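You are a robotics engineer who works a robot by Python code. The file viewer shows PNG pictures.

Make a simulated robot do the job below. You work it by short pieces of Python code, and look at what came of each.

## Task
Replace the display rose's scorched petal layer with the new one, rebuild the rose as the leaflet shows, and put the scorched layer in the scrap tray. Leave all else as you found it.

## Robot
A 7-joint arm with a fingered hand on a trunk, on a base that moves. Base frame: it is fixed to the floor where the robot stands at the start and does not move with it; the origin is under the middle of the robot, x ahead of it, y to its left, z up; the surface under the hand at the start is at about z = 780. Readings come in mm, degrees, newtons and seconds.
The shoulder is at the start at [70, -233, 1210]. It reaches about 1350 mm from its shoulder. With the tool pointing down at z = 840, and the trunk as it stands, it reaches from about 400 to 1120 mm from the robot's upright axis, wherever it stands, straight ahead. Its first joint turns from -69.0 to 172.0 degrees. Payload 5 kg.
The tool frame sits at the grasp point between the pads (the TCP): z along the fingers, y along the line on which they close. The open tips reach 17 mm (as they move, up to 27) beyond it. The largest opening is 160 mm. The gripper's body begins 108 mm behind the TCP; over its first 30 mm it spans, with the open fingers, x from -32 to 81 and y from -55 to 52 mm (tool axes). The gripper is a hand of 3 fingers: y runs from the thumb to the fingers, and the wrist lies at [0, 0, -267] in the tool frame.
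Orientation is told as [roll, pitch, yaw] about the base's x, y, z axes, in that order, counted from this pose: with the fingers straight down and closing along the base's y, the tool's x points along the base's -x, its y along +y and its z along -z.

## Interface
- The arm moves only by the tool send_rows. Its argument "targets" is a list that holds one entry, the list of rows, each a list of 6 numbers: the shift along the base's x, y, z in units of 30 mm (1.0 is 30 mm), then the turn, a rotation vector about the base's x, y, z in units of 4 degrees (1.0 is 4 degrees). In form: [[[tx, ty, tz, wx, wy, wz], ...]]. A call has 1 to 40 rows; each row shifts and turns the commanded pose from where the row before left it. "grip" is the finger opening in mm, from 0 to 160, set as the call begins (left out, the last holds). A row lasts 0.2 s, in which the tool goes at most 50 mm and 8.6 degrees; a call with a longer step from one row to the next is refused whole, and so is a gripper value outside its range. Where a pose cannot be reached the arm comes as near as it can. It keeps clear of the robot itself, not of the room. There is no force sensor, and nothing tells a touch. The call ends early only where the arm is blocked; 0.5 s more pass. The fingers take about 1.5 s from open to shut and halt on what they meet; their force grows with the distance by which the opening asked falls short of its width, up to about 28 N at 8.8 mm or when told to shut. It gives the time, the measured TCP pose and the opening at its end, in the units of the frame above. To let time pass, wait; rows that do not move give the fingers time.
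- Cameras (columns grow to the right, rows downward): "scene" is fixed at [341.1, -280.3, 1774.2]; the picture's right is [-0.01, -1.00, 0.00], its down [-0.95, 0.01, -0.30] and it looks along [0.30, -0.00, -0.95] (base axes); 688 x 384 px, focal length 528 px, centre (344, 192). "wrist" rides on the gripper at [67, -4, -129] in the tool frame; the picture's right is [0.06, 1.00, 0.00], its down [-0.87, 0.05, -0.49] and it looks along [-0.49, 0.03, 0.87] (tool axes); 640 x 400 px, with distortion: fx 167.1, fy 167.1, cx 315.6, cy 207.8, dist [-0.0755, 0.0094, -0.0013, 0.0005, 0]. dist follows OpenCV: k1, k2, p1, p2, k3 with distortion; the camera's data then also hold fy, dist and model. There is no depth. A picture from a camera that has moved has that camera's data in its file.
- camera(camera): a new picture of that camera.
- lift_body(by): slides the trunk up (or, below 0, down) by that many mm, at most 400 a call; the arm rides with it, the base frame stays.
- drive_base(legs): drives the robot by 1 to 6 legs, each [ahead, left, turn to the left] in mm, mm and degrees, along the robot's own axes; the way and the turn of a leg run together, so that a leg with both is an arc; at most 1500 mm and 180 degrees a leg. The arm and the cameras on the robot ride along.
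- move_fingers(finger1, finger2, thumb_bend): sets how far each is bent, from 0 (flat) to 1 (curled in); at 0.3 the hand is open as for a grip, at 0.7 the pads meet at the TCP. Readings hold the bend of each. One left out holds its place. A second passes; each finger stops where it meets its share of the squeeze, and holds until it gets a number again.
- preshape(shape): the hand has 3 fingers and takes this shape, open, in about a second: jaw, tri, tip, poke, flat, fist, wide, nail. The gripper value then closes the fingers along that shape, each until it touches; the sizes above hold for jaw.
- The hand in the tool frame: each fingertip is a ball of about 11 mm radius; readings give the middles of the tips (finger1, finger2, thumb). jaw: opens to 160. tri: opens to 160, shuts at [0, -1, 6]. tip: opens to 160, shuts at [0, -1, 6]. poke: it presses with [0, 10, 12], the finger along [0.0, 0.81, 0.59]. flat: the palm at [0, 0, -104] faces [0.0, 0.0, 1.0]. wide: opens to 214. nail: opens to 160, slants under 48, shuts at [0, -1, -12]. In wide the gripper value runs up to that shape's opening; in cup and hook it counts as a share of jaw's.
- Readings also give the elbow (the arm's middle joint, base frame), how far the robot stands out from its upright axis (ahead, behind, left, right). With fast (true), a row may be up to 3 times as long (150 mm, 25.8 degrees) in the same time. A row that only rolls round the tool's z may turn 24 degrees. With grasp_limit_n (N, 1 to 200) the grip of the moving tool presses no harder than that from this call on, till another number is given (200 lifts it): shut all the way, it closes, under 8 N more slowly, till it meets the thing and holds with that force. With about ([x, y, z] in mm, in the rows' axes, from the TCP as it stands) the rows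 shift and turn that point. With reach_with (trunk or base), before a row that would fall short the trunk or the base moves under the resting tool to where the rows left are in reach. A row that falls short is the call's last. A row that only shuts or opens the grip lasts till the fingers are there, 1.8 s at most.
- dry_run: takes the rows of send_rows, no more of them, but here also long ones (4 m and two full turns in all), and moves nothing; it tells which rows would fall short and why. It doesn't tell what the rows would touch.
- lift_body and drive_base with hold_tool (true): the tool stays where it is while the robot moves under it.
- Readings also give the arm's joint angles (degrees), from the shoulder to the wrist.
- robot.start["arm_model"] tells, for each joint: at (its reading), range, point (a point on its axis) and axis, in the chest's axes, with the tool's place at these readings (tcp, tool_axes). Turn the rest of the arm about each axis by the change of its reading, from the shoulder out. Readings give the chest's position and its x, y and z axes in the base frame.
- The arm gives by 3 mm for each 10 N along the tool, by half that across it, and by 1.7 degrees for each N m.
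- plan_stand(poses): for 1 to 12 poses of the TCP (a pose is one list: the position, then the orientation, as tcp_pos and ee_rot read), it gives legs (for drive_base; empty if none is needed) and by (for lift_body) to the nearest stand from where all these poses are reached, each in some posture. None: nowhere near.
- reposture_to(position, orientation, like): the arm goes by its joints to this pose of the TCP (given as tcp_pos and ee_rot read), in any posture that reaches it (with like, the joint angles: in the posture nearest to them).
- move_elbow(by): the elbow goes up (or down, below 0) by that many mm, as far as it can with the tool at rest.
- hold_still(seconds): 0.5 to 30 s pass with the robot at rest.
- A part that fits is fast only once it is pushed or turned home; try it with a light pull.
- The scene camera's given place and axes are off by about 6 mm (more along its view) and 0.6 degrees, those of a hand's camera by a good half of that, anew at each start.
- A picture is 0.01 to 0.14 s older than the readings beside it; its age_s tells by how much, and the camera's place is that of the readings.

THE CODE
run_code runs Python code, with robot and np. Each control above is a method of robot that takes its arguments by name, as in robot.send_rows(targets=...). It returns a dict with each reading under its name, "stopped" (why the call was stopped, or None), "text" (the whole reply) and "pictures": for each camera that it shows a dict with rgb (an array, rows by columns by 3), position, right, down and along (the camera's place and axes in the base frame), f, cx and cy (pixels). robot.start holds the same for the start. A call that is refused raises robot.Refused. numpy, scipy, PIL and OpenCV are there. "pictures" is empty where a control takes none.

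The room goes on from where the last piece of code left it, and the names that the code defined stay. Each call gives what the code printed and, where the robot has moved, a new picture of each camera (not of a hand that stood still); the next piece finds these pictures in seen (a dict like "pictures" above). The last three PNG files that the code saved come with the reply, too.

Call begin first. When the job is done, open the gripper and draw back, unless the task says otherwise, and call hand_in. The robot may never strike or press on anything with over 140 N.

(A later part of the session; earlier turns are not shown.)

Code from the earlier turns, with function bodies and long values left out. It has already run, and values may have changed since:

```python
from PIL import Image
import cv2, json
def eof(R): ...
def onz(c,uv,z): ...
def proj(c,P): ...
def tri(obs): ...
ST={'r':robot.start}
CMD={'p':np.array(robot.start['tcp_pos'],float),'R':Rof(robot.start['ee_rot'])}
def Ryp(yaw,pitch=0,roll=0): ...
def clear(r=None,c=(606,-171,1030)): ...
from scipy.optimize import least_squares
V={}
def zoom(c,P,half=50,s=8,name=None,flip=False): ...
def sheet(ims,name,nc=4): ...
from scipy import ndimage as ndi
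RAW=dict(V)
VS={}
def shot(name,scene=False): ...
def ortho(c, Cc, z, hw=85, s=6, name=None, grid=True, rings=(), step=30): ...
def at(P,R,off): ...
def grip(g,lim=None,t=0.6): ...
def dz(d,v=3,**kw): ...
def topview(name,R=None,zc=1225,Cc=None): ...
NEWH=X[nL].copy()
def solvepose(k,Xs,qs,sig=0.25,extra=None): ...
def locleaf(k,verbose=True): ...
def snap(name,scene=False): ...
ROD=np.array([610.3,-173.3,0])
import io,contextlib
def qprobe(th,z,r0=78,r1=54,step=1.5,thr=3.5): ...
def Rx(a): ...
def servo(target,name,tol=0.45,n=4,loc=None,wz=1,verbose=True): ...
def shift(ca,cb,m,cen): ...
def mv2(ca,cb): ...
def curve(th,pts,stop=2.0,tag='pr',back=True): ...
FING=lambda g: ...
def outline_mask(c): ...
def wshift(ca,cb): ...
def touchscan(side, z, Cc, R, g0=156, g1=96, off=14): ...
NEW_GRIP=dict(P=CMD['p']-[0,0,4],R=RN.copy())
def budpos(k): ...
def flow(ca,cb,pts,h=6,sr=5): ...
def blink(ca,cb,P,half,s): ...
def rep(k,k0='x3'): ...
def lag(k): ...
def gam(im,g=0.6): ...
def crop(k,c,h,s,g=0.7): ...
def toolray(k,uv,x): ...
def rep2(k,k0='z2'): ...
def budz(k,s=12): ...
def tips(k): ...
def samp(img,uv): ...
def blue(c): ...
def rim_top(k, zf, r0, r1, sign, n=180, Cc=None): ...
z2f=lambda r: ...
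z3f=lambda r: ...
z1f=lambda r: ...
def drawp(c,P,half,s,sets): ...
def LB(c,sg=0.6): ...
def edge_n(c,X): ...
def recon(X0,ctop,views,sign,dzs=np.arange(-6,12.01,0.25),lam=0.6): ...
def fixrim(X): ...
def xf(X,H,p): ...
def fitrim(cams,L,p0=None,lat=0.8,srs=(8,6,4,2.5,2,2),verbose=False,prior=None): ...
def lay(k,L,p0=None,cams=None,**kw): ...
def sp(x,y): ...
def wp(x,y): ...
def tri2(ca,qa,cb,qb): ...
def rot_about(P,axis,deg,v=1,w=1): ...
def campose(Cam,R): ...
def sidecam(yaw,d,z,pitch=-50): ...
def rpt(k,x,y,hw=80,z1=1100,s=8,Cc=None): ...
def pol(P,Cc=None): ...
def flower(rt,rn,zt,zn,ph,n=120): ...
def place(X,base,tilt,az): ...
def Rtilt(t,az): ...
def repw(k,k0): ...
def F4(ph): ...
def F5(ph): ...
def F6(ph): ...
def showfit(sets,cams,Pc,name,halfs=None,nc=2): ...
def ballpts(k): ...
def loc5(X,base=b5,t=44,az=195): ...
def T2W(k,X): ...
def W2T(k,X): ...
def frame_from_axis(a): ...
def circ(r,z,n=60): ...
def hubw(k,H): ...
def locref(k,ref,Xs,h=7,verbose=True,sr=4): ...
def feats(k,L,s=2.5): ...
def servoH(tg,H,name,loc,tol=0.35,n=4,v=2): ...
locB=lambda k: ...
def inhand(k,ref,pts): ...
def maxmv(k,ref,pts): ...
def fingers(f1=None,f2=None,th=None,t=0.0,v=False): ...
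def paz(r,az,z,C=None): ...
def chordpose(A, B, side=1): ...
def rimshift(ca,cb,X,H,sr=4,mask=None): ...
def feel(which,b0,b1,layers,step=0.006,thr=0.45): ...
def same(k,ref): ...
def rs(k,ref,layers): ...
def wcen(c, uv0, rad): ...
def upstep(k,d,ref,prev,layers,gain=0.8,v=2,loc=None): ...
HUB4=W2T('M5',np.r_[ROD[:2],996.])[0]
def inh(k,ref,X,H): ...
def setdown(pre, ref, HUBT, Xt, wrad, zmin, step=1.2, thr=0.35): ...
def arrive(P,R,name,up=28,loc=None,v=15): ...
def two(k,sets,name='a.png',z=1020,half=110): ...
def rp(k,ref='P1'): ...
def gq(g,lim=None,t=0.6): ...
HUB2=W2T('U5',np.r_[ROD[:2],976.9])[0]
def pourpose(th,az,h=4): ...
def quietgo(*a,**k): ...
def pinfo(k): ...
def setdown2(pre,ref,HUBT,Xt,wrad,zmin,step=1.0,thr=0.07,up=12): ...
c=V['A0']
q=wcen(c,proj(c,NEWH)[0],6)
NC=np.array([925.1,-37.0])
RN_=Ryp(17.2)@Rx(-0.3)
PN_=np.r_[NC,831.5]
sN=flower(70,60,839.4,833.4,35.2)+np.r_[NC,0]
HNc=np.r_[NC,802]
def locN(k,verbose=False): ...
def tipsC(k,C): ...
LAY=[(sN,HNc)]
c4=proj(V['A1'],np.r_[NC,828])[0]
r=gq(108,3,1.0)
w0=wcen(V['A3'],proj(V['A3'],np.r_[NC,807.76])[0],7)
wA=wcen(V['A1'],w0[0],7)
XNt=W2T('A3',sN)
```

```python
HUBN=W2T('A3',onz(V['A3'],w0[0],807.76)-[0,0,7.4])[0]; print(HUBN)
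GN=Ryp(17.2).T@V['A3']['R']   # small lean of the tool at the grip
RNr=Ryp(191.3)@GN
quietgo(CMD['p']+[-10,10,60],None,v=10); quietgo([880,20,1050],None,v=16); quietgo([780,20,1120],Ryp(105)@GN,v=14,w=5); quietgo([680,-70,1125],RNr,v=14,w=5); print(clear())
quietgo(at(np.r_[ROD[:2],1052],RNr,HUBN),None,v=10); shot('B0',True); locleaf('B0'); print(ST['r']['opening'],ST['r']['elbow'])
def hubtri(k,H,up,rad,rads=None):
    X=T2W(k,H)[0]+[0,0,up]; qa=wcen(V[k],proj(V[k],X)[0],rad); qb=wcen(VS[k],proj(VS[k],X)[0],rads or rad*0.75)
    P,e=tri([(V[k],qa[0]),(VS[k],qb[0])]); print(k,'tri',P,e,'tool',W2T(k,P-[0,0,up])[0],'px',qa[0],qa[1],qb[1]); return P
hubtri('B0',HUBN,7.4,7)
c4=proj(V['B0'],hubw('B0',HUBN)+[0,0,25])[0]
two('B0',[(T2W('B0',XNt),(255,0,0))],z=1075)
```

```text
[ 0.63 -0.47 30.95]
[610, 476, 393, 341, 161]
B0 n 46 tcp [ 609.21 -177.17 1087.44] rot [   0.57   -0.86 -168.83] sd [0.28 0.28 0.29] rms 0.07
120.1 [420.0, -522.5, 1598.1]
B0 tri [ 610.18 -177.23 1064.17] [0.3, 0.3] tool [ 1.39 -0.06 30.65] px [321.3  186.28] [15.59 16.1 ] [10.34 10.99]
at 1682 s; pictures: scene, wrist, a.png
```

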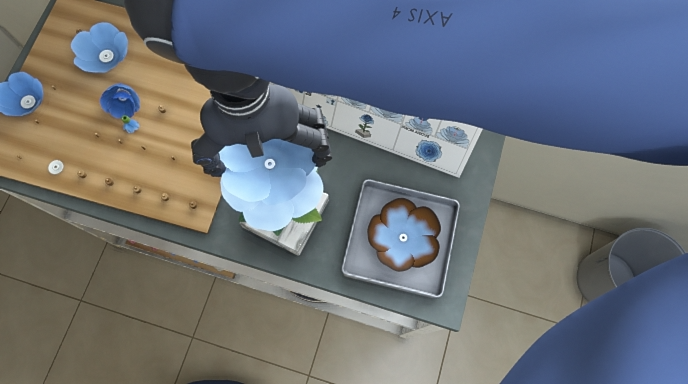

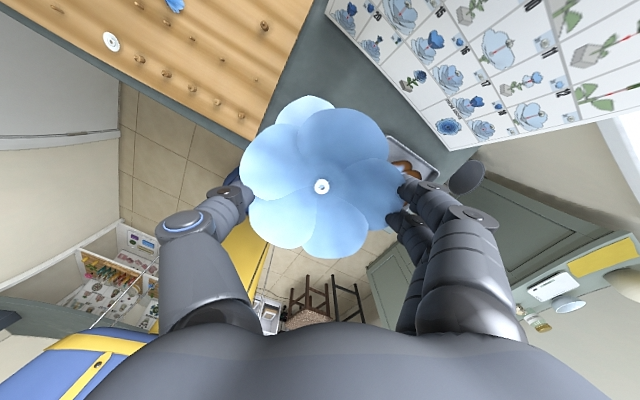

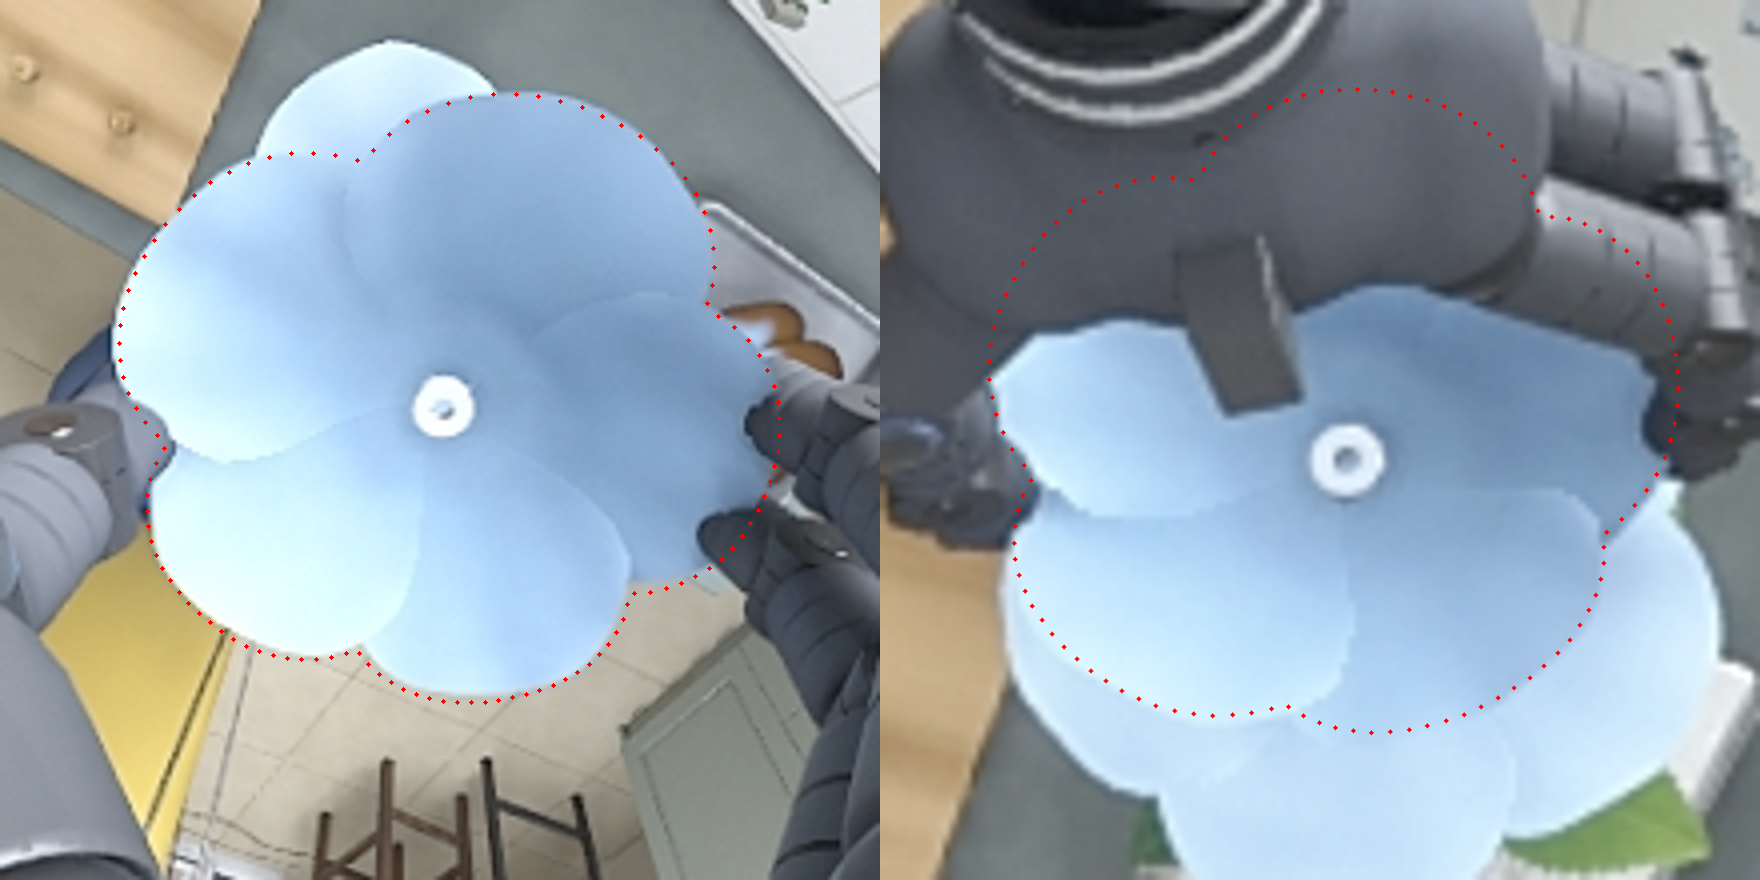

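```python
def wcen2(c,uv0,rad,span=0.3):
    I=cv2.GaussianBlur(c['rgb'][...,0].astype(np.float32),(0,0),0.5); uv=np.array(uv0,float); a=np.arange(48)*2*np.pi/48; D=np.c_[np.cos(a),np.sin(a)]
    for sp_ in (span*1.4,span):
        rr=np.arange(rad*(1-sp_),rad*(1+sp_),0.1); P=np.array([samp(I,uv+D*r) for r in rr]).T
        G=-ndi.gaussian_filter1d(P,4,axis=1,order=1,mode='nearest'); j=G.argmax(1); ok=(j>1)&(j<len(rr)-2)&(G.max(1)>0.25*np.median(G.max(1)))
        Q=(uv+D*rr[j][:,None])[ok]
        def f(p):
            d=Q-p[:2]; t=np.arctan2(d[:,1],d[:,0]); return (np.hypot(*d.T)-p[2]-p[3]*np.cos(2*t)-p[4]*np.sin(2*t))/0.15
        s=least_squares(f,np.r_[uv,rad,0,0],loss='cauchy'); uv=s.x[:2]; rad=s.x[2]
    return uv,np.array([2*rad,ok.sum()])
def pxr(c,X,r): return r*c['f']/np.linalg.norm(np.array(c['position'])-X)
def hubtri(k,H,up,r,verbose=True):
    X=T2W(k,H)[0]+[0,0,up]; qa=wcen2(V[k],proj(V[k],X)[0],pxr(V[k],X,r)*0.97); qb=wcen2(VS[k],proj(VS[k],X)[0],pxr(VS[k],X,r))
    P,e=tri([(V[k],qa[0]),(VS[k],qb[0])]); T=W2T(k,P-[0,0,up])[0]
    if verbose: print(k,'tri',P,e,'tool',T,'px',qa[0],qa[1],qb[1])
    return T
for k in ('A1','A3','A5'): print(k,wcen2(V[k],w0[0],7.4))
hubtri('B0',HUBN,7.4,7.5)
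# the same measure while the scorched layer sat on the rod, as a check
for k in ('U5','W0_','W1_','W2_','W3_','W4_'): hubtri(k,HUB2,11,14.5)
for k in ('N1','N2','N3','N4'): hubtri(k,HUB4,11.6,14.5)
```

```text
A1 (array([320.77, 187.14]), array([14.41, 48.  ]))
A3 (array([320.5 , 186.86]), array([14.34, 48.  ]))
A5 (array([320.53, 186.77]), array([14.41, 48.  ]))
B0 tri [ 610.25 -177.29 1064.29] [0.3, 0.3] tool [ 1.45  0.01 30.54] px [321.4  186.27] [15.01 48.  ] [10.14 48.  ]
U5 tri [ 610.78 -173.45  989.06] [0.1, 0.1] tool [ 0.16 -0.77 32.88] px [320.34 187.83] [28.32 45.  ] [18.14 38.  ]
W0_ tri [ 610.84 -173.31  996.45] [0.0, 0.0] tool [ 0.94 -0.8  32.53] px [320.29 187.23] [28.39 45.  ] [18.31 37.  ]
W1_ tri [ 610.89 -173.43 1007.14] [0.1, 0.1] tool [-0.18 -1.31 32.36] px [319.77 188.34] [28.38 47.  ] [18.37 40.  ]
W2_ tri [ 610.51 -173.12 1017.71] [0.1, 0.1] tool [ 0.06 -0.59 32.48] px [320.5 188.1] [28.23 48.  ] [18.57 43.  ]
W3_ tri [ 610.97 -173.37 1027.28] [0.1, 0.1] tool [ 0.54 -0.81 32.49] px [320.31 187.64] [28.35 48.  ] [19. 40.]
W4_ tri [ 610.77 -173.48 1037.83] [0.2, 0.2] tool [ 0.78 -0.84 32.22] px [320.43 187.51] [28.4 48. ] [19.16 46.  ]
N1 tri [ 610.4 -173.  1016. ] [0.1, 0.1] tool [-8.71  1.98 46.33] px [321.9  190.97] [25.75 48.  ] [18.83 48.  ]
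N2 tri [ 610.75 -173.45 1023.94] [0.1, 0.1] tool [-8.71  1.64 46.02] px [321.64 191.07] [25.62 48.  ] [19.04 48.  ]
N3 tri [ 610.83 -173.53 1031.78] [0.2, 0.2] tool [-9.1   1.43 46.11] px [321.46 191.35] [25.57 48.  ] [19.13 48.  ]
N4 tri [ 611.2  -172.95 1040.09] [0.2, 0.2] tool [-9.36  1.7  45.97] px [321.72 191.64] [25.72 48.  ] [19.32 48.  ]
at 1682 s; pictures: none, as the robot has not moved
```

```python
RODT=np.array([610.75,-173.33]); TIPZ=1034.3
def meas(k,H,up,r):
    shot(k,True); lag(k); T=hubtri(k,H,up,r,False); return T,T2W(k,T)[0]
def thread(pre,H,up,r,Xt,zs,ref=None,tol=0.4,stop=0.8):
    # zs: heights of the hub's underside; the first is servoed
    log=[]; 
    for it in range(5):
        k=pre+'s'; T,h=meas(k,H,up,r); e=np.r_[RODT,zs[0]]-h
        if np.abs(e[:2]).max()<tol and abs(e[2])<0.9: break
        quietgo(CMD['p']+e*0.9,None,v=3)
    print(k,'hub',h-np.r_[RODT,0],'tool',T,'it',it); T0=T.copy(); ref=k; X=T2W(ref,Xt); Hc=T2W(ref,T0)[0]
    for i,z in enumerate(zs[1:]):
        e=np.r_[RODT,z]-T2W(k,T0)[0]; e[:2]*=0.7; quietgo(CMD['p']+e,None,v=1.5 if abs(e[2])<4 else 2.5)
        k='%s%d'%(pre,i); T,h=meas(k,T0,up,r); o=inh(k,ref,X,Hc)
        print(k,'hub',h-np.r_[RODT,0],'moved in hand',T-T0,'tilt %.1f az %.0f rot %.1f n %d'%tuple(o),ST['r']['opening'])
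        if np.abs(T-T0).max()>stop*1.6 or o[0]>stop*1.5: print('STOP'); break
    return k,T0
kk,TN=thread('B1',np.array([1.45,0,30.5]),7.4,7.5,XNt,[1037.5,1035,1033,1031,1029,1026])
two(kk,[(T2W(kk,XNt),(255,0,0))],z=1055)
```

```text
B1s hub [  -0.19   -0.23 1037.49] tool [ 1.3   0.09 30.9 ] it 2
B10 hub [   0.17    0.43 1035.73] moved in hand [0.03 0.13 0.02] tilt 0.0 az 251 rot -0.0 n 110 120.1
B11 hub [   0.6    -0.24 1032.8 ] moved in hand [ 0.18  0.01 -0.36] tilt 0.0 az 274 rot -0.0 n 107 120.1
B12 hub [  -0.25   -0.41 1031.43] moved in hand [ 0.18 -0.02 -0.35] tilt 0.0 az 164 rot 0.0 n 108 120.0
B13 hub [   0.01    0.53 1028.73] moved in hand [ 0.22  0.06 -0.46] tilt 0.0 az 278 rot -0.0 n 105 120.0
B14 hub [   0.23   -0.03 1026.45] moved in hand [ 0.08 -0.03 -0.13] tilt 0.0 az 298 rot -0.0 n 104 120.0
at 1692 s; pictures: scene, wrist, a.png
```

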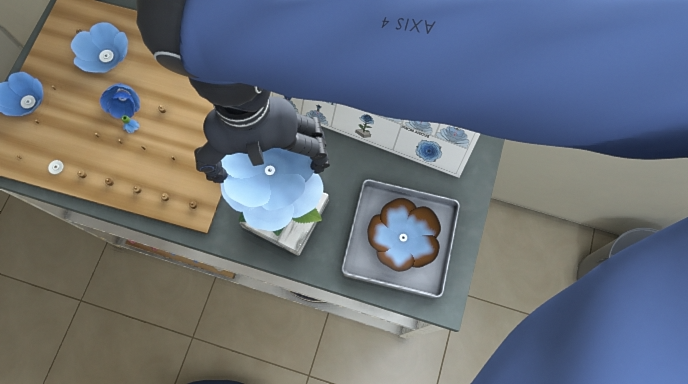

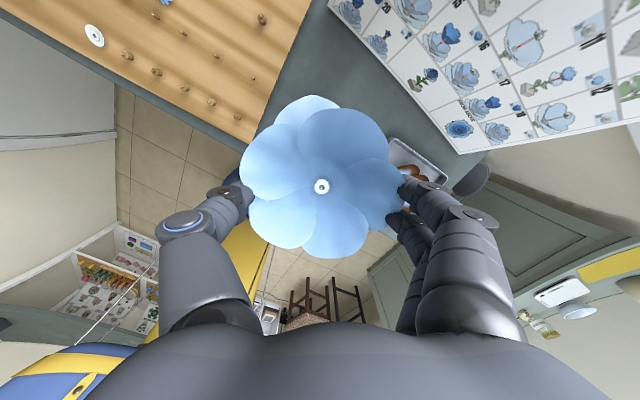

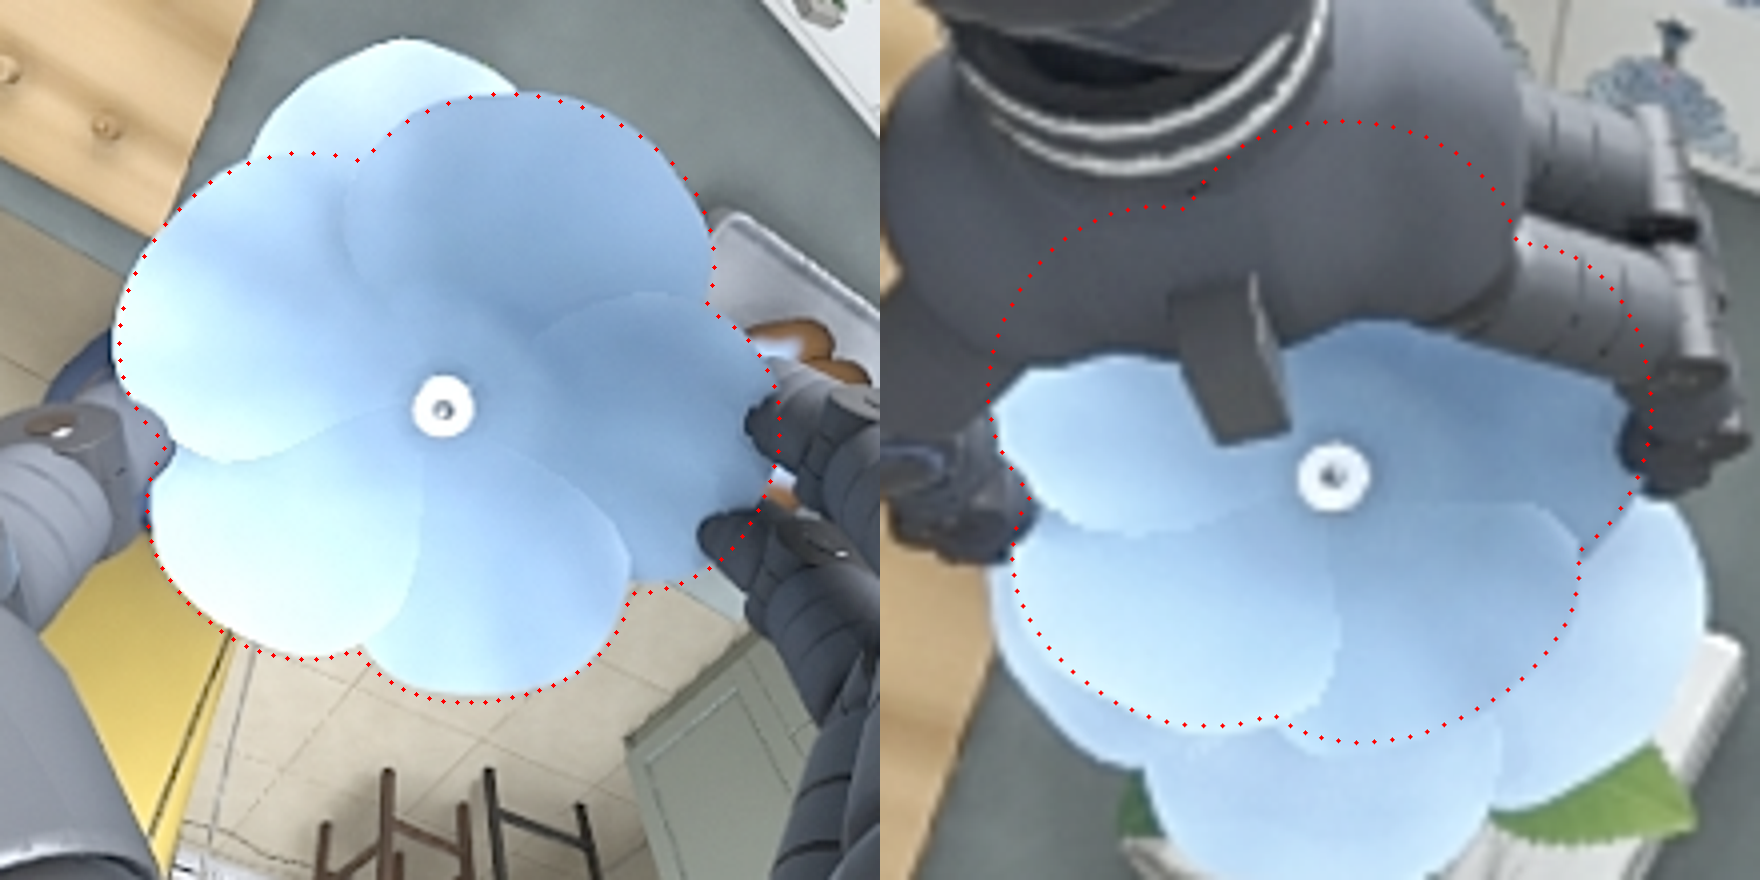

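```python
def slide(pre,kprev,T0,up,r,Xt,ref,zs,stop=1.5):
    k=kprev; X=T2W(ref,Xt); Hc=T2W(ref,T0)[0]
    for i,z in enumerate(zs):
        e=np.r_[RODT,z]-T2W(k,T0)[0]; e[:2]*=0.7; quietgo(CMD['p']+e,None,v=2.5)
        k='%s%d'%(pre,i); shot(k,True); lag(k); o=inh(k,ref,X,Hc); q=wcen2(V[k],proj(V[ref],Hc+[0,0,up])[0],pxr(V[ref],Hc+[0,0,up],r)*0.97)[0]-proj(V[ref],Hc+[0,0,up])[0]
        print(k,'hub',T2W(k,T0)[0]-np.r_[RODT,0],'dpx',q,'tilt %.1f az %.0f rot %.1f n %d'%tuple(o),ST['r']['opening'])
        if np.abs(q).max()>stop or o[0]>stop*1.3: print('STOP'); break
    return k
kk=slide('B2',kk,TN,7.4,7.5,XNt,'B1s',[1017,1007,997,988,983,980])
print(tips(kk)); two(kk,[(T2W(kk,XNt),(255,0,0))],z=1005)
```

```text
B20 hub [  -0.03    0.32 1016.73] dpx [ 0.28 -0.02] tilt 0.1 az 286 rot 0.0 n 99 120.0
B21 hub [  -0.83    0.1  1007.48] dpx [ 0.4  -0.19] tilt 0.1 az 267 rot 0.2 n 89 120.1
B22 hub [  0.73  -0.19 997.66] dpx [0.21 0.47] tilt 0.9 az 299 rot -0.4 n 88 120.1
B23 hub [ -0.05   0.13 988.35] dpx [0.3 0. ] tilt 0.1 az 191 rot 0.0 n 84 120.1
B24 hub [  0.23  -0.2  983.24] dpx [0.01 0.1 ] tilt 0.2 az 129 rot -0.0 n 81 120.0
B25 hub [ -0.78  -0.27 979.65] dpx [ 0.17 -0.24] tilt 0.3 az 115 rot -0.1 n 79 120.0
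[(72.6, 292, 1005.1), (71.6, 268, 1005.1), (71.0, 103, 1004.0)]
at 1702 s; pictures: scene, wrist, a.png
```

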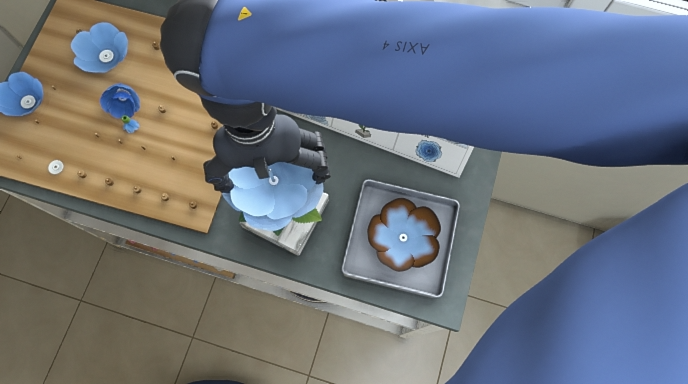

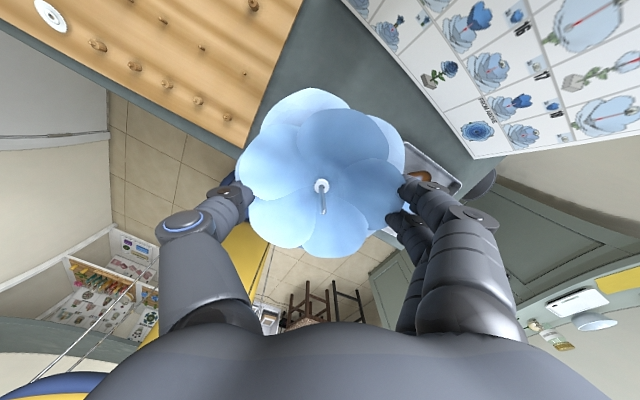

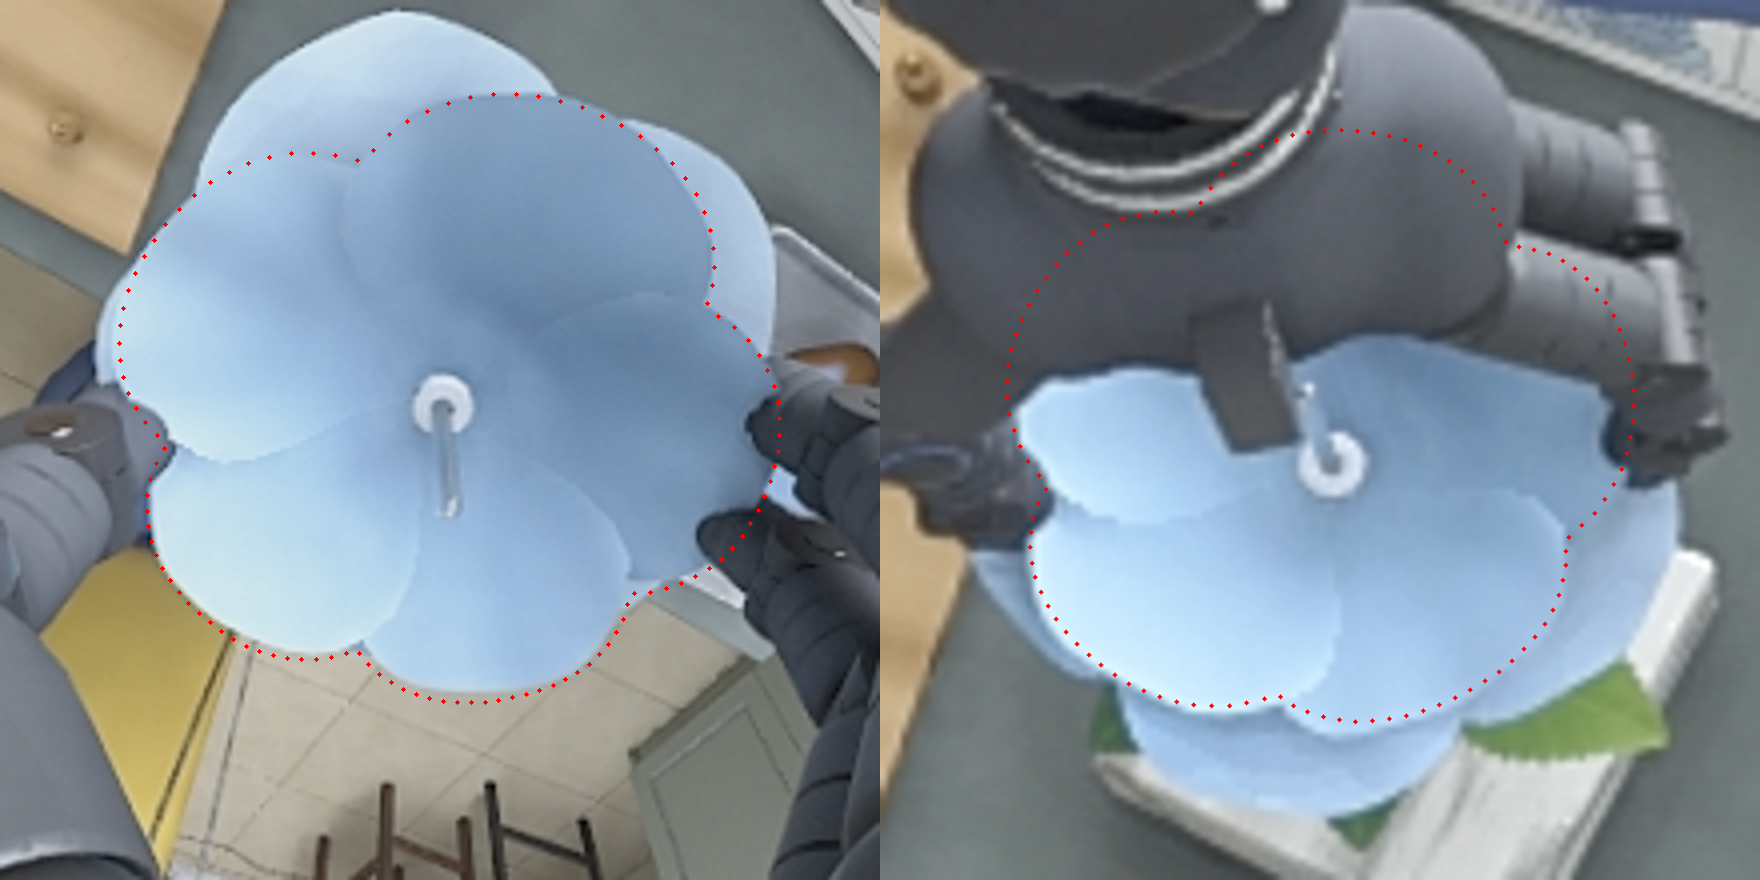

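```python
kk=slide('B3',kk,TN,7.4,7.5,XNt,'B1s',[978.2])
gq(126); gq(146,200); shot('B4',True); same('B4',kk); hubtri('B4',TN,7.4,7.5)
quietgo(CMD['p']+[0,0,62],None,v=8)
with contextlib.redirect_stdout(io.StringIO()): topview('B5',Ryp(195),1200)
locleaf('B5')
gam(ortho(V['B5'],ROD,1010,hw=95,s=5,rings=(60,70)),1.0).save('a.png')
```

```text
B30 hub [  0.29  -0.02 977.84] dpx [0.14 0.34] tilt 0.1 az 204 rot -0.1 n 78 120.0
B4 tri [ 611.03 -173.49  985.3 ] [0.0, 0.0] tool [ 1.27  0.23 30.85] px [321.37 186.35] [14.97 44.  ] [ 9.29 44.  ]
B5 n 28 tcp [ 550.13 -200.61 1071.84] rot [   0.01   -0.46 -164.67] sd [0.33 0.34 0.36] rms 0.11
at 1711 s; pictures: scene, wrist, a.png
```

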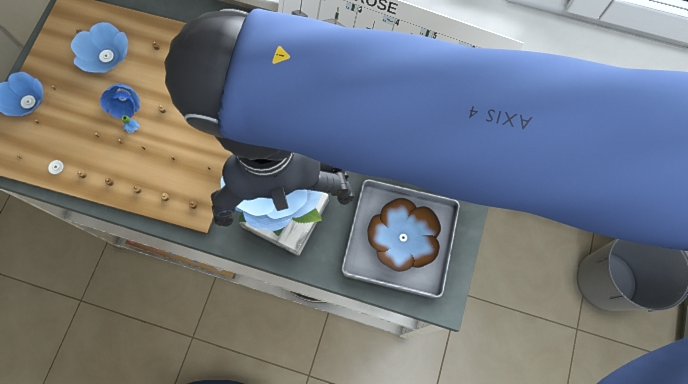

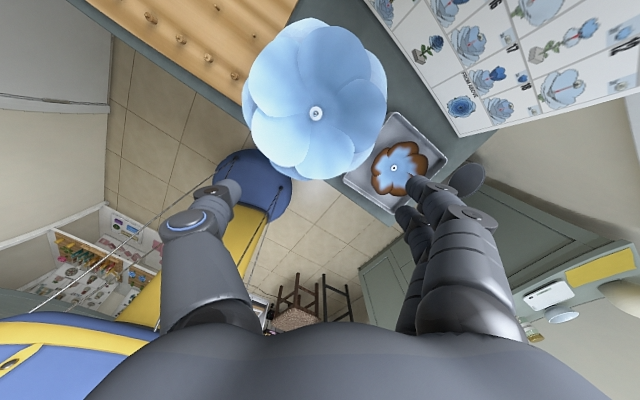

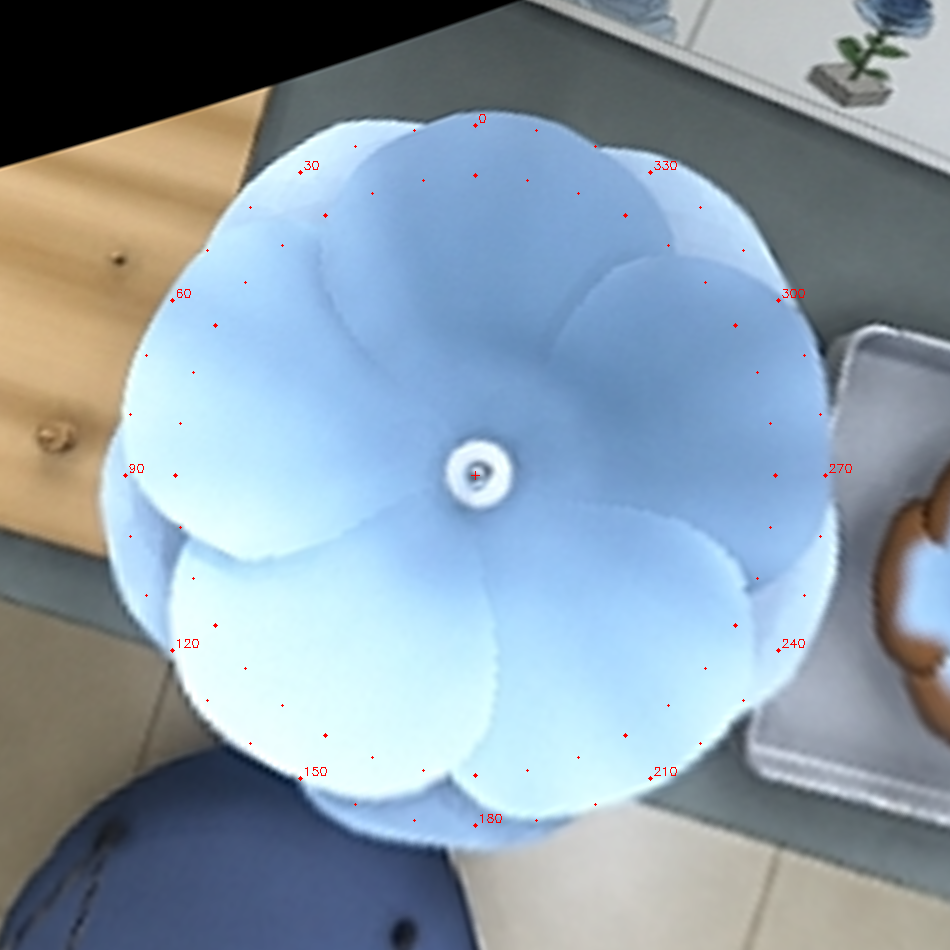

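```python
quietgo([570,-170,1125],None,v=15); quietgo([690,60,1110],Ryp(140),v=22,w=8); quietgo([705,280,1000],Ryp(75),v=22,w=8); print(clear())
with contextlib.redirect_stdout(io.StringIO()): robot.preshape(shape='nail'); grip(42,200)
WG=onz(VS['B5'],wcen(VS['B5'],np.array([56,167]),7)[0],791); print(WG)
quietgo([WG[0],WG[1],860],None,v=15); shot('C0',True); print(clear(),ST['r']['joint angles'],ST['r']['fingertips'])
c=V['C0']; q=wcen2(c,proj(c,WG)[0],pxr(c,WG,14.5)*0.97); print(q,onz(c,q[0],791))
Pw,e=tri([(c,q[0]),(VS['B5'],wcen2(VS['B5'],proj(VS['B5'],WG)[0],pxr(VS['B5'],WG,14.5)*0.95)[0])]); print(Pw,e)
gam(zoom(c,WG,80,6),0.7).save('a.png')
```

```text
[461, 462, 522, 499, 461]
[706.35 284.12 791.  ]
[383, 375, 475, 466, 464] [93.1, 0.2, -115.3, 88.1, -64.5, 3.9, 12.8] [[14.9, 31.9, -12.5], [-15.8, 32.5, -12.0], [0.2, -33.3, -13.1]]
(array([321.56, 173.31]), array([22.55, 48.  ])) [704.84 284.26 791.  ]
[704.74 281.92 797.56] [0.2, 0.2]
at 1725 s; pictures: scene, wrist, a.png
```

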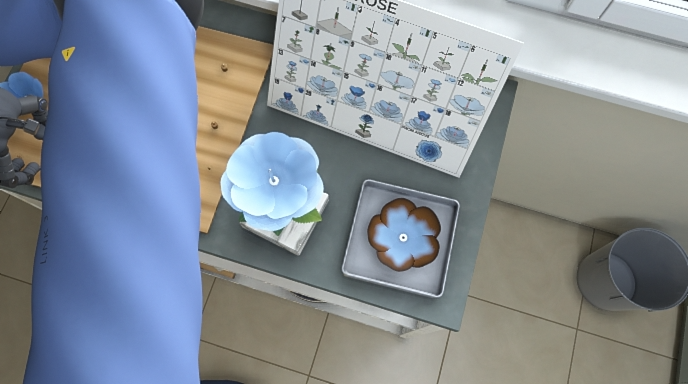

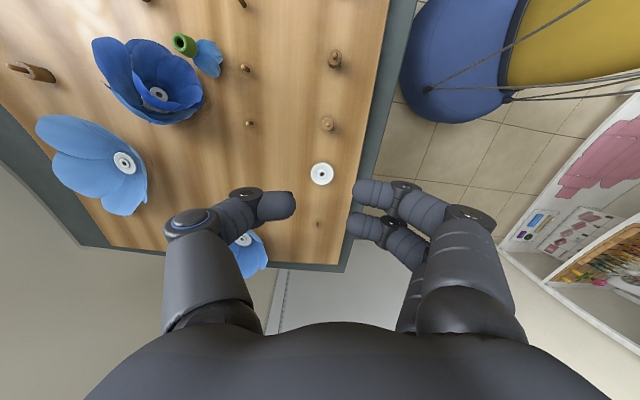

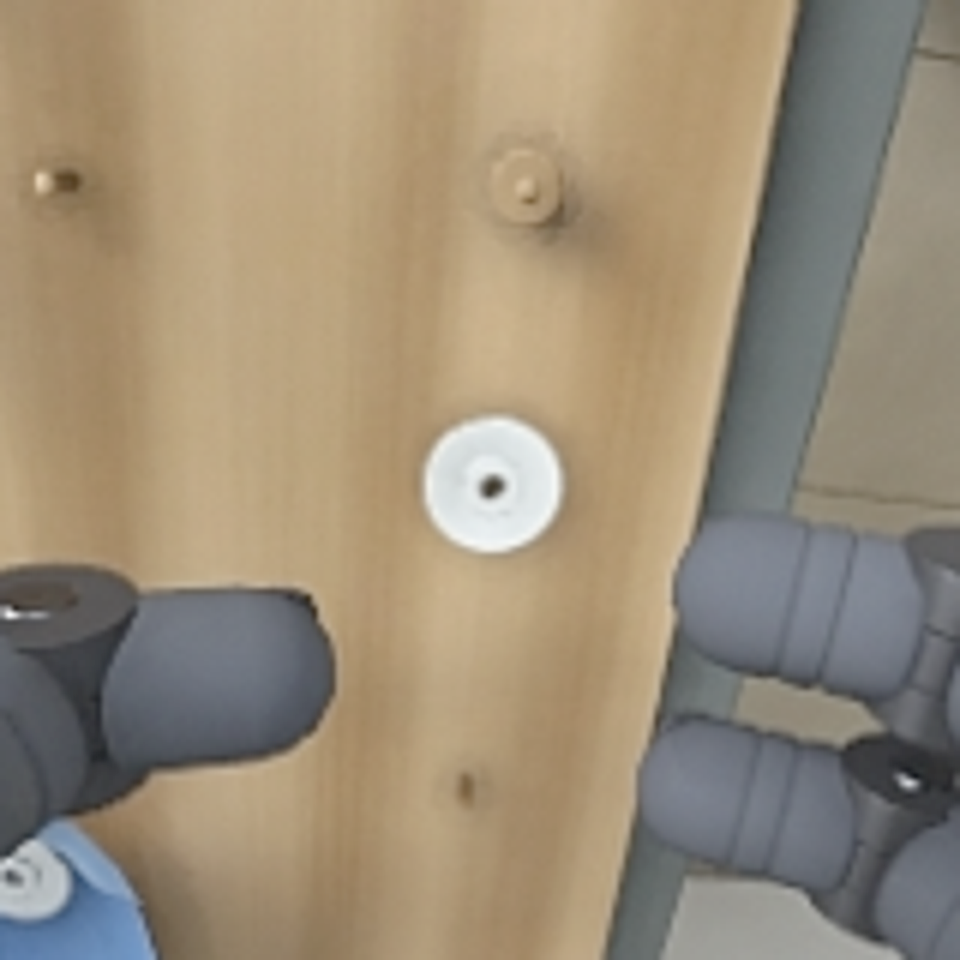

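```python
WG=onz(c,q[0],791); obs=[(V['C0'],q[0])]
u75=np.array([np.cos(np.radians(75)),np.sin(np.radians(75)),0])
for k,d,z in (('C1',55,835),('C2',-35,835)):
    quietgo(np.r_[WG[:2],z]+u75*d,None,v=12); shot(k); c=V[k]; q_=wcen2(c,proj(c,WG)[0],pxr(c,WG,14.5)*0.99); obs.append((c,q_[0])); print(k,q_,onz(c,q_[0],791))
WG,e=tri(obs); print(WG,e)
def locW(k,verbose=False):
    c=V[k]; q=wcen2(c,proj(c,WG)[0],pxr(c,WG,14.5)*0.97)[0]; solvepose(k,np.array([WG]),np.array([q]),sig=0.1)
RW=Ryp(75); PW=at(np.r_[WG[:2],797],RW,[0,-1.5,0])
arrive(PW,RW,'C3',up=15,loc=locW,v=8); print(eof(V['C3']['R']),ballpts('C3'))
sheet([gam(zoom(V['C3'],WG,70,6),0.7),gam(zoom(V['C2'],WG,70,6),0.7)],'a.png',2)
```

```text
C1 (array([325.09, 128.31]), array([30.51, 48.  ])) [704.18 283.35 791.  ]
C2 (array([318.62, 208.65]), array([21.87, 48.  ])) [705.06 283.82 791.  ]
[704.65 283.33 792.49] [0.4, 0.4, 0.4]
C3 tcp [703.21 283.67 795.3 ] err [-0.01  0.04  1.7 ] it 3 rot [-0.28  0.03 75.11]
[-0.28  0.03 75.11] [[668.5  277.5  807.65]
 [675.81 307.32 807.12]
 [735.28 274.95 808.56]]
at 1738 s; pictures: scene, wrist, a.png
```

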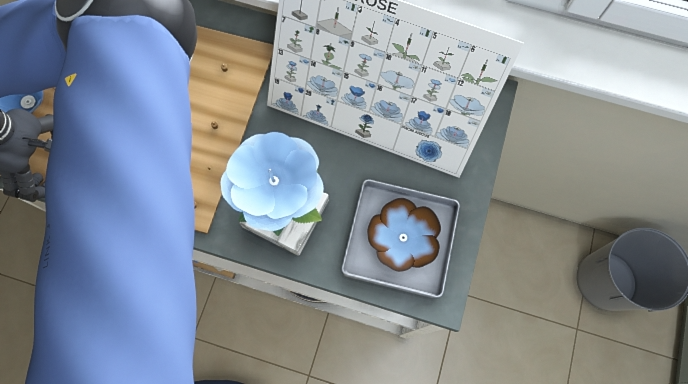

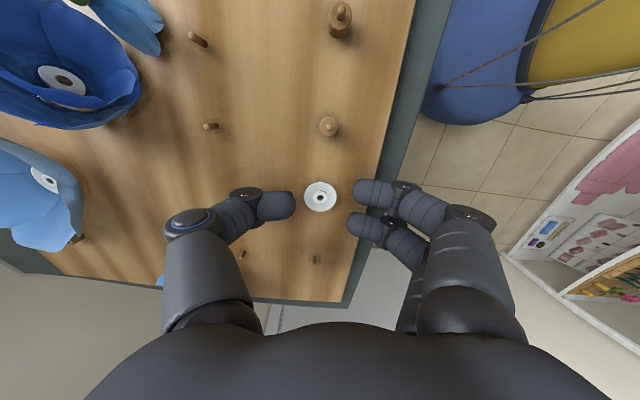

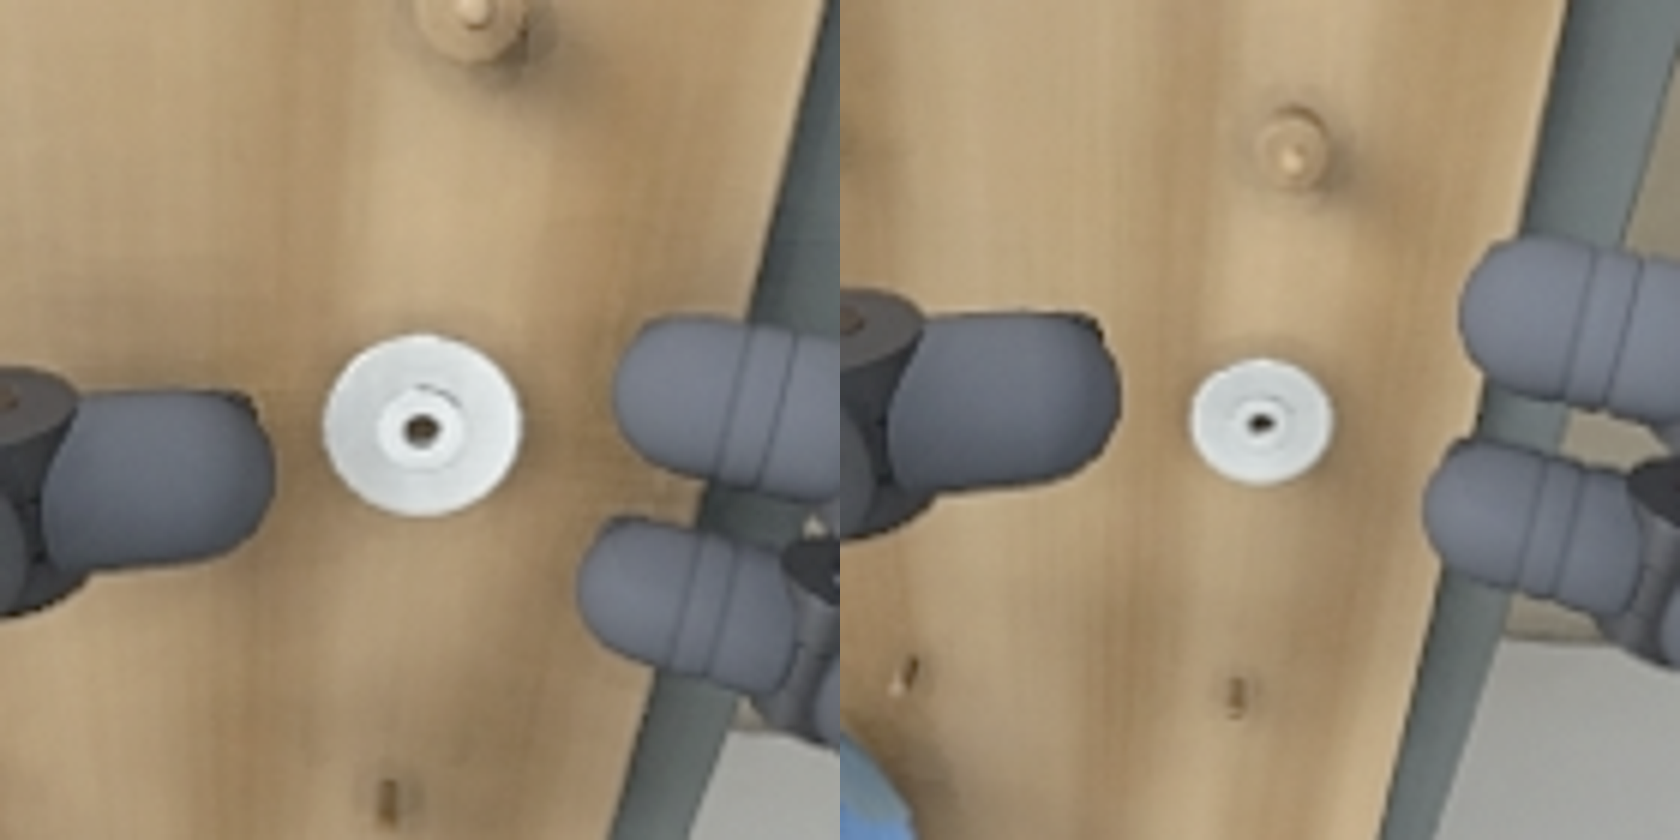

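```python
gq(37); PW=at(np.r_[WG[:2],791],RW,[0,1.5,0]); servo(PW,'C4',loc=locW,tol=0.6); print(ST['r']['fingertips'],RAW['C4']['tcp'])
for i in range(4):
    quietgo(CMD['p']+[0,0,-1.3],None,v=1); shot('C5'); locW('C5'); print(V['C5']['tcp'],RAW['C5']['tcp'],ST['r']['fingertips'],ST['r']['opening'],W2T('C5',WG))
    if RAW['C5']['tcp'][2]<786.8 or min(f[2] for f in ST['r']['fingertips'])<-14.3: break
gam(zoom(V['C5'],WG,70,6),0.7).save('a.png')
```

```text
C4 tcp [706.8  282.73 790.44] err [-0.7   0.21  0.56] it 3 rot [-0.24  0.   75.15]
[[15.4, 28.5, -12.1], [-15.6, 29.5, -11.7], [-0.6, -30.6, -13.5]] [707.3 282.6 790.2]
[706.72 282.73 789.73] [707.2 282.3 789.5] [[15.4, 28.5, -12.1], [-15.6, 29.5, -11.7], [-0.6, -30.6, -13.5]] 36.9 [[-0.05  2.14 -2.76]]
[705.65 281.65 788.63] [705.6 281.5 788.8] [[15.4, 28.5, -12.1], [-15.6, 29.5, -11.7], [-0.6, -30.6, -13.5]] 36.9 [[-1.36  1.38 -3.86]]
[706.61 282.48 786.58] [707.1 281.4 785.9] [[15.4, 28.5, -12.1], [-15.6, 29.5, -11.7], [-0.6, -30.6, -13.5]] 36.9 [[-0.32  2.09 -5.91]]
at 1748 s; pictures: scene, wrist, a.png
```

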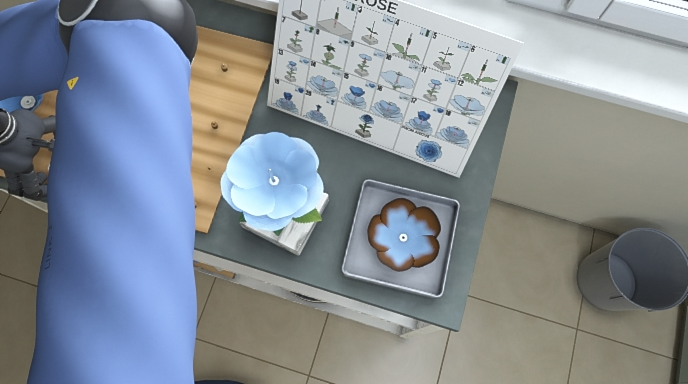

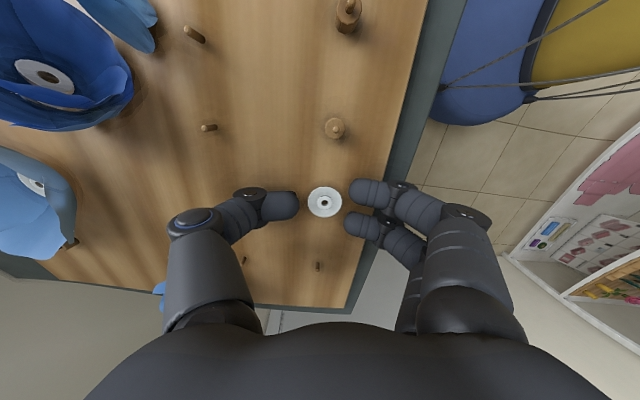

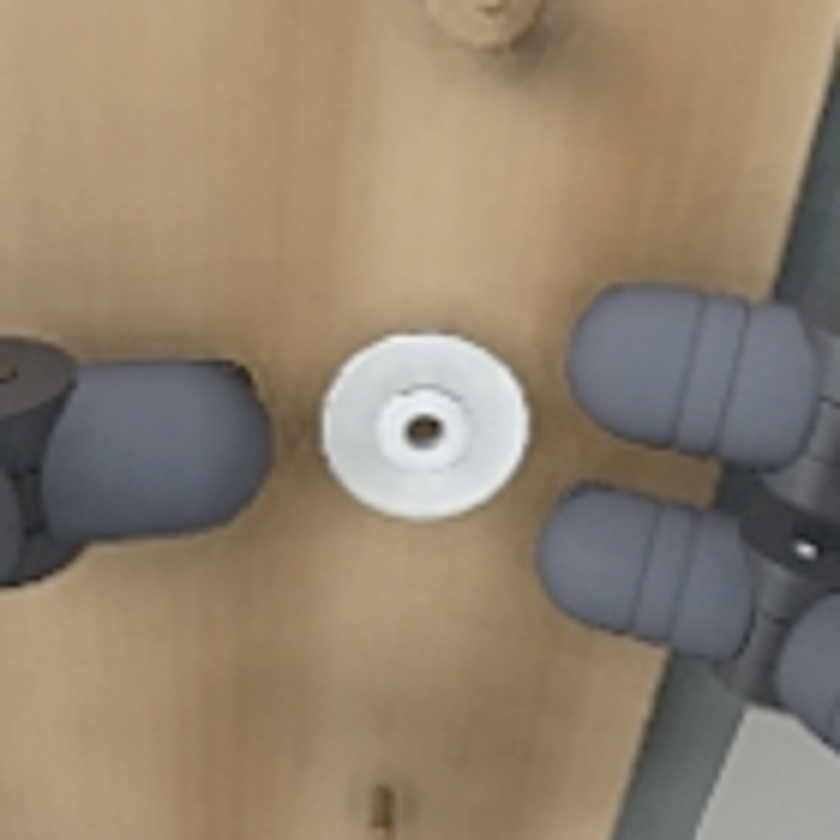

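```python
print(ST['r']['tcp_pos'],ST['r']['ee_rot'],CMD['p'],ST['r']['fingertips'])
dz(-0.7,v=1)
r=grip(0,5,1.0)
shot('C6',True)
c=V['C6']; sheet([zoom(c,T2W('C6',[0,0,0])[0],60,7) if False else Image.fromarray(c['rgb'][130:330,200:440]).resize((960,800),Image.BICUBIC)],'a.png',1)
```

```text
[707.1, 281.4, 785.9] [-0.3, 0.0, 75.1] [706.92 286.68 781.14] [[15.4, 28.5, -12.1], [-15.6, 29.5, -11.7], [-0.6, -30.6, -13.5]]
t 1749.1 tcp [707.0, 281.4, 785.7] rot [-0.3, 0.0, 75.1] open 36.9 stop None J [87.2, -1.8, -118.7, 82.7, -61.4, 0.3, 10.1]
  ERR [ 0.08 -5.28  5.26]
grip 0 -> 10.8 [0.74, 0.72, 0.55] [[15.2, 10.3, -11.5], [-14.4, 16.8, -11.4], [0.3, -22.2, -12.4]] [706.6, 281.9, 788.0] [-0.3, 0.0, 75.1]
at 1751 s; pictures: scene, wrist, a.png
```

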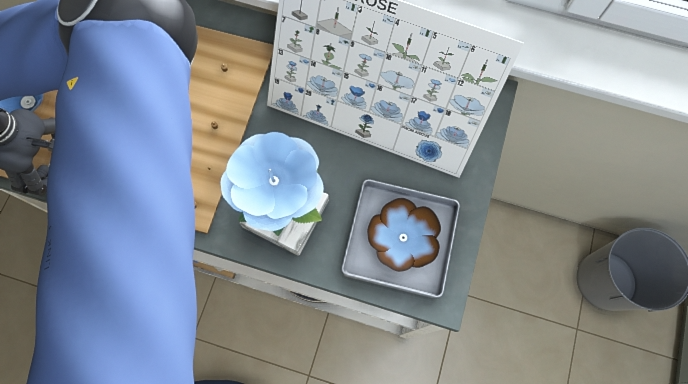

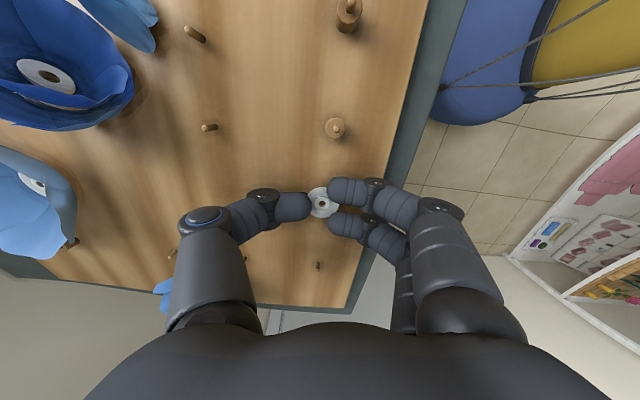

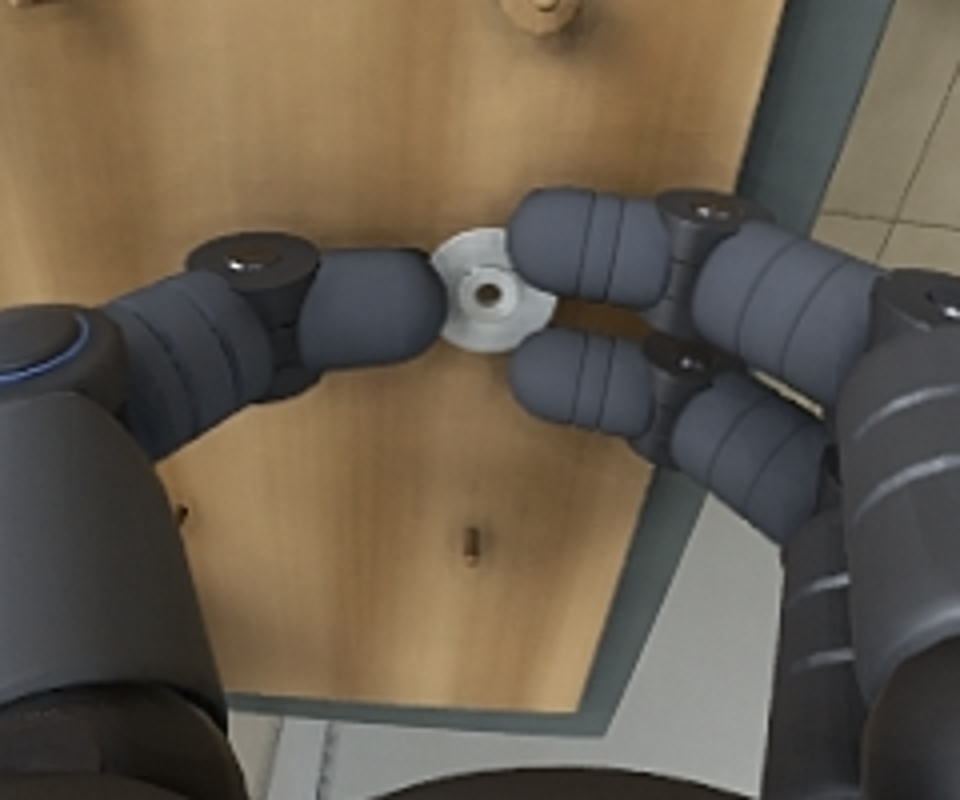

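```python
def crop(k,x0=200,y0=130,x1=440,y1=330,s=4): return Image.fromarray(V[k]['rgb'][y0:y1,x0:x1]).resize(((x1-x0)*s,(y1-y0)*s),Image.BICUBIC)
dz(5,v=2); shot('C7'); print(ST['r']['fingertips'],ST['r']['opening'],ST['r']['tcp_pos'])
dz(6,v=2); shot('C8'); print(ST['r']['fingertips'],ST['r']['opening'],ST['r']['tcp_pos'])
sheet([crop(k,270,160,380,250,6) for k in ('C5','C6','C7','C8')],'a.png',2)
```

```text
t 1752.3 tcp [705.5, 282.3, 791.3] rot [-0.3, 0.0, 75.1] open 9.7 stop None J [87.5, -1.7, -118.5, 83.1, -61.6, 0.3, 10.3]
  ERR [-1.42 -4.38  5.86]
[[15.0, 12.1, -11.6], [-15.5, 15.0, -12.6], [0.0, -20.6, -13.3]] 9.7 [705.5, 282.2, 791.2]
t 1753.8 tcp [706.6, 282.0, 795.8] rot [-0.3, 0.0, 75.1] open 9.7 stop None J [87.8, -1.6, -118.2, 83.5, -61.9, 0.4, 10.5]
  ERR [-0.32 -4.68  4.36]
[[15.0, 12.1, -11.6], [-15.5, 15.0, -12.6], [0.0, -20.6, -13.3]] 9.7 [706.7, 281.9, 795.7]
at 1754 s; pictures: scene, wrist, a.png
```

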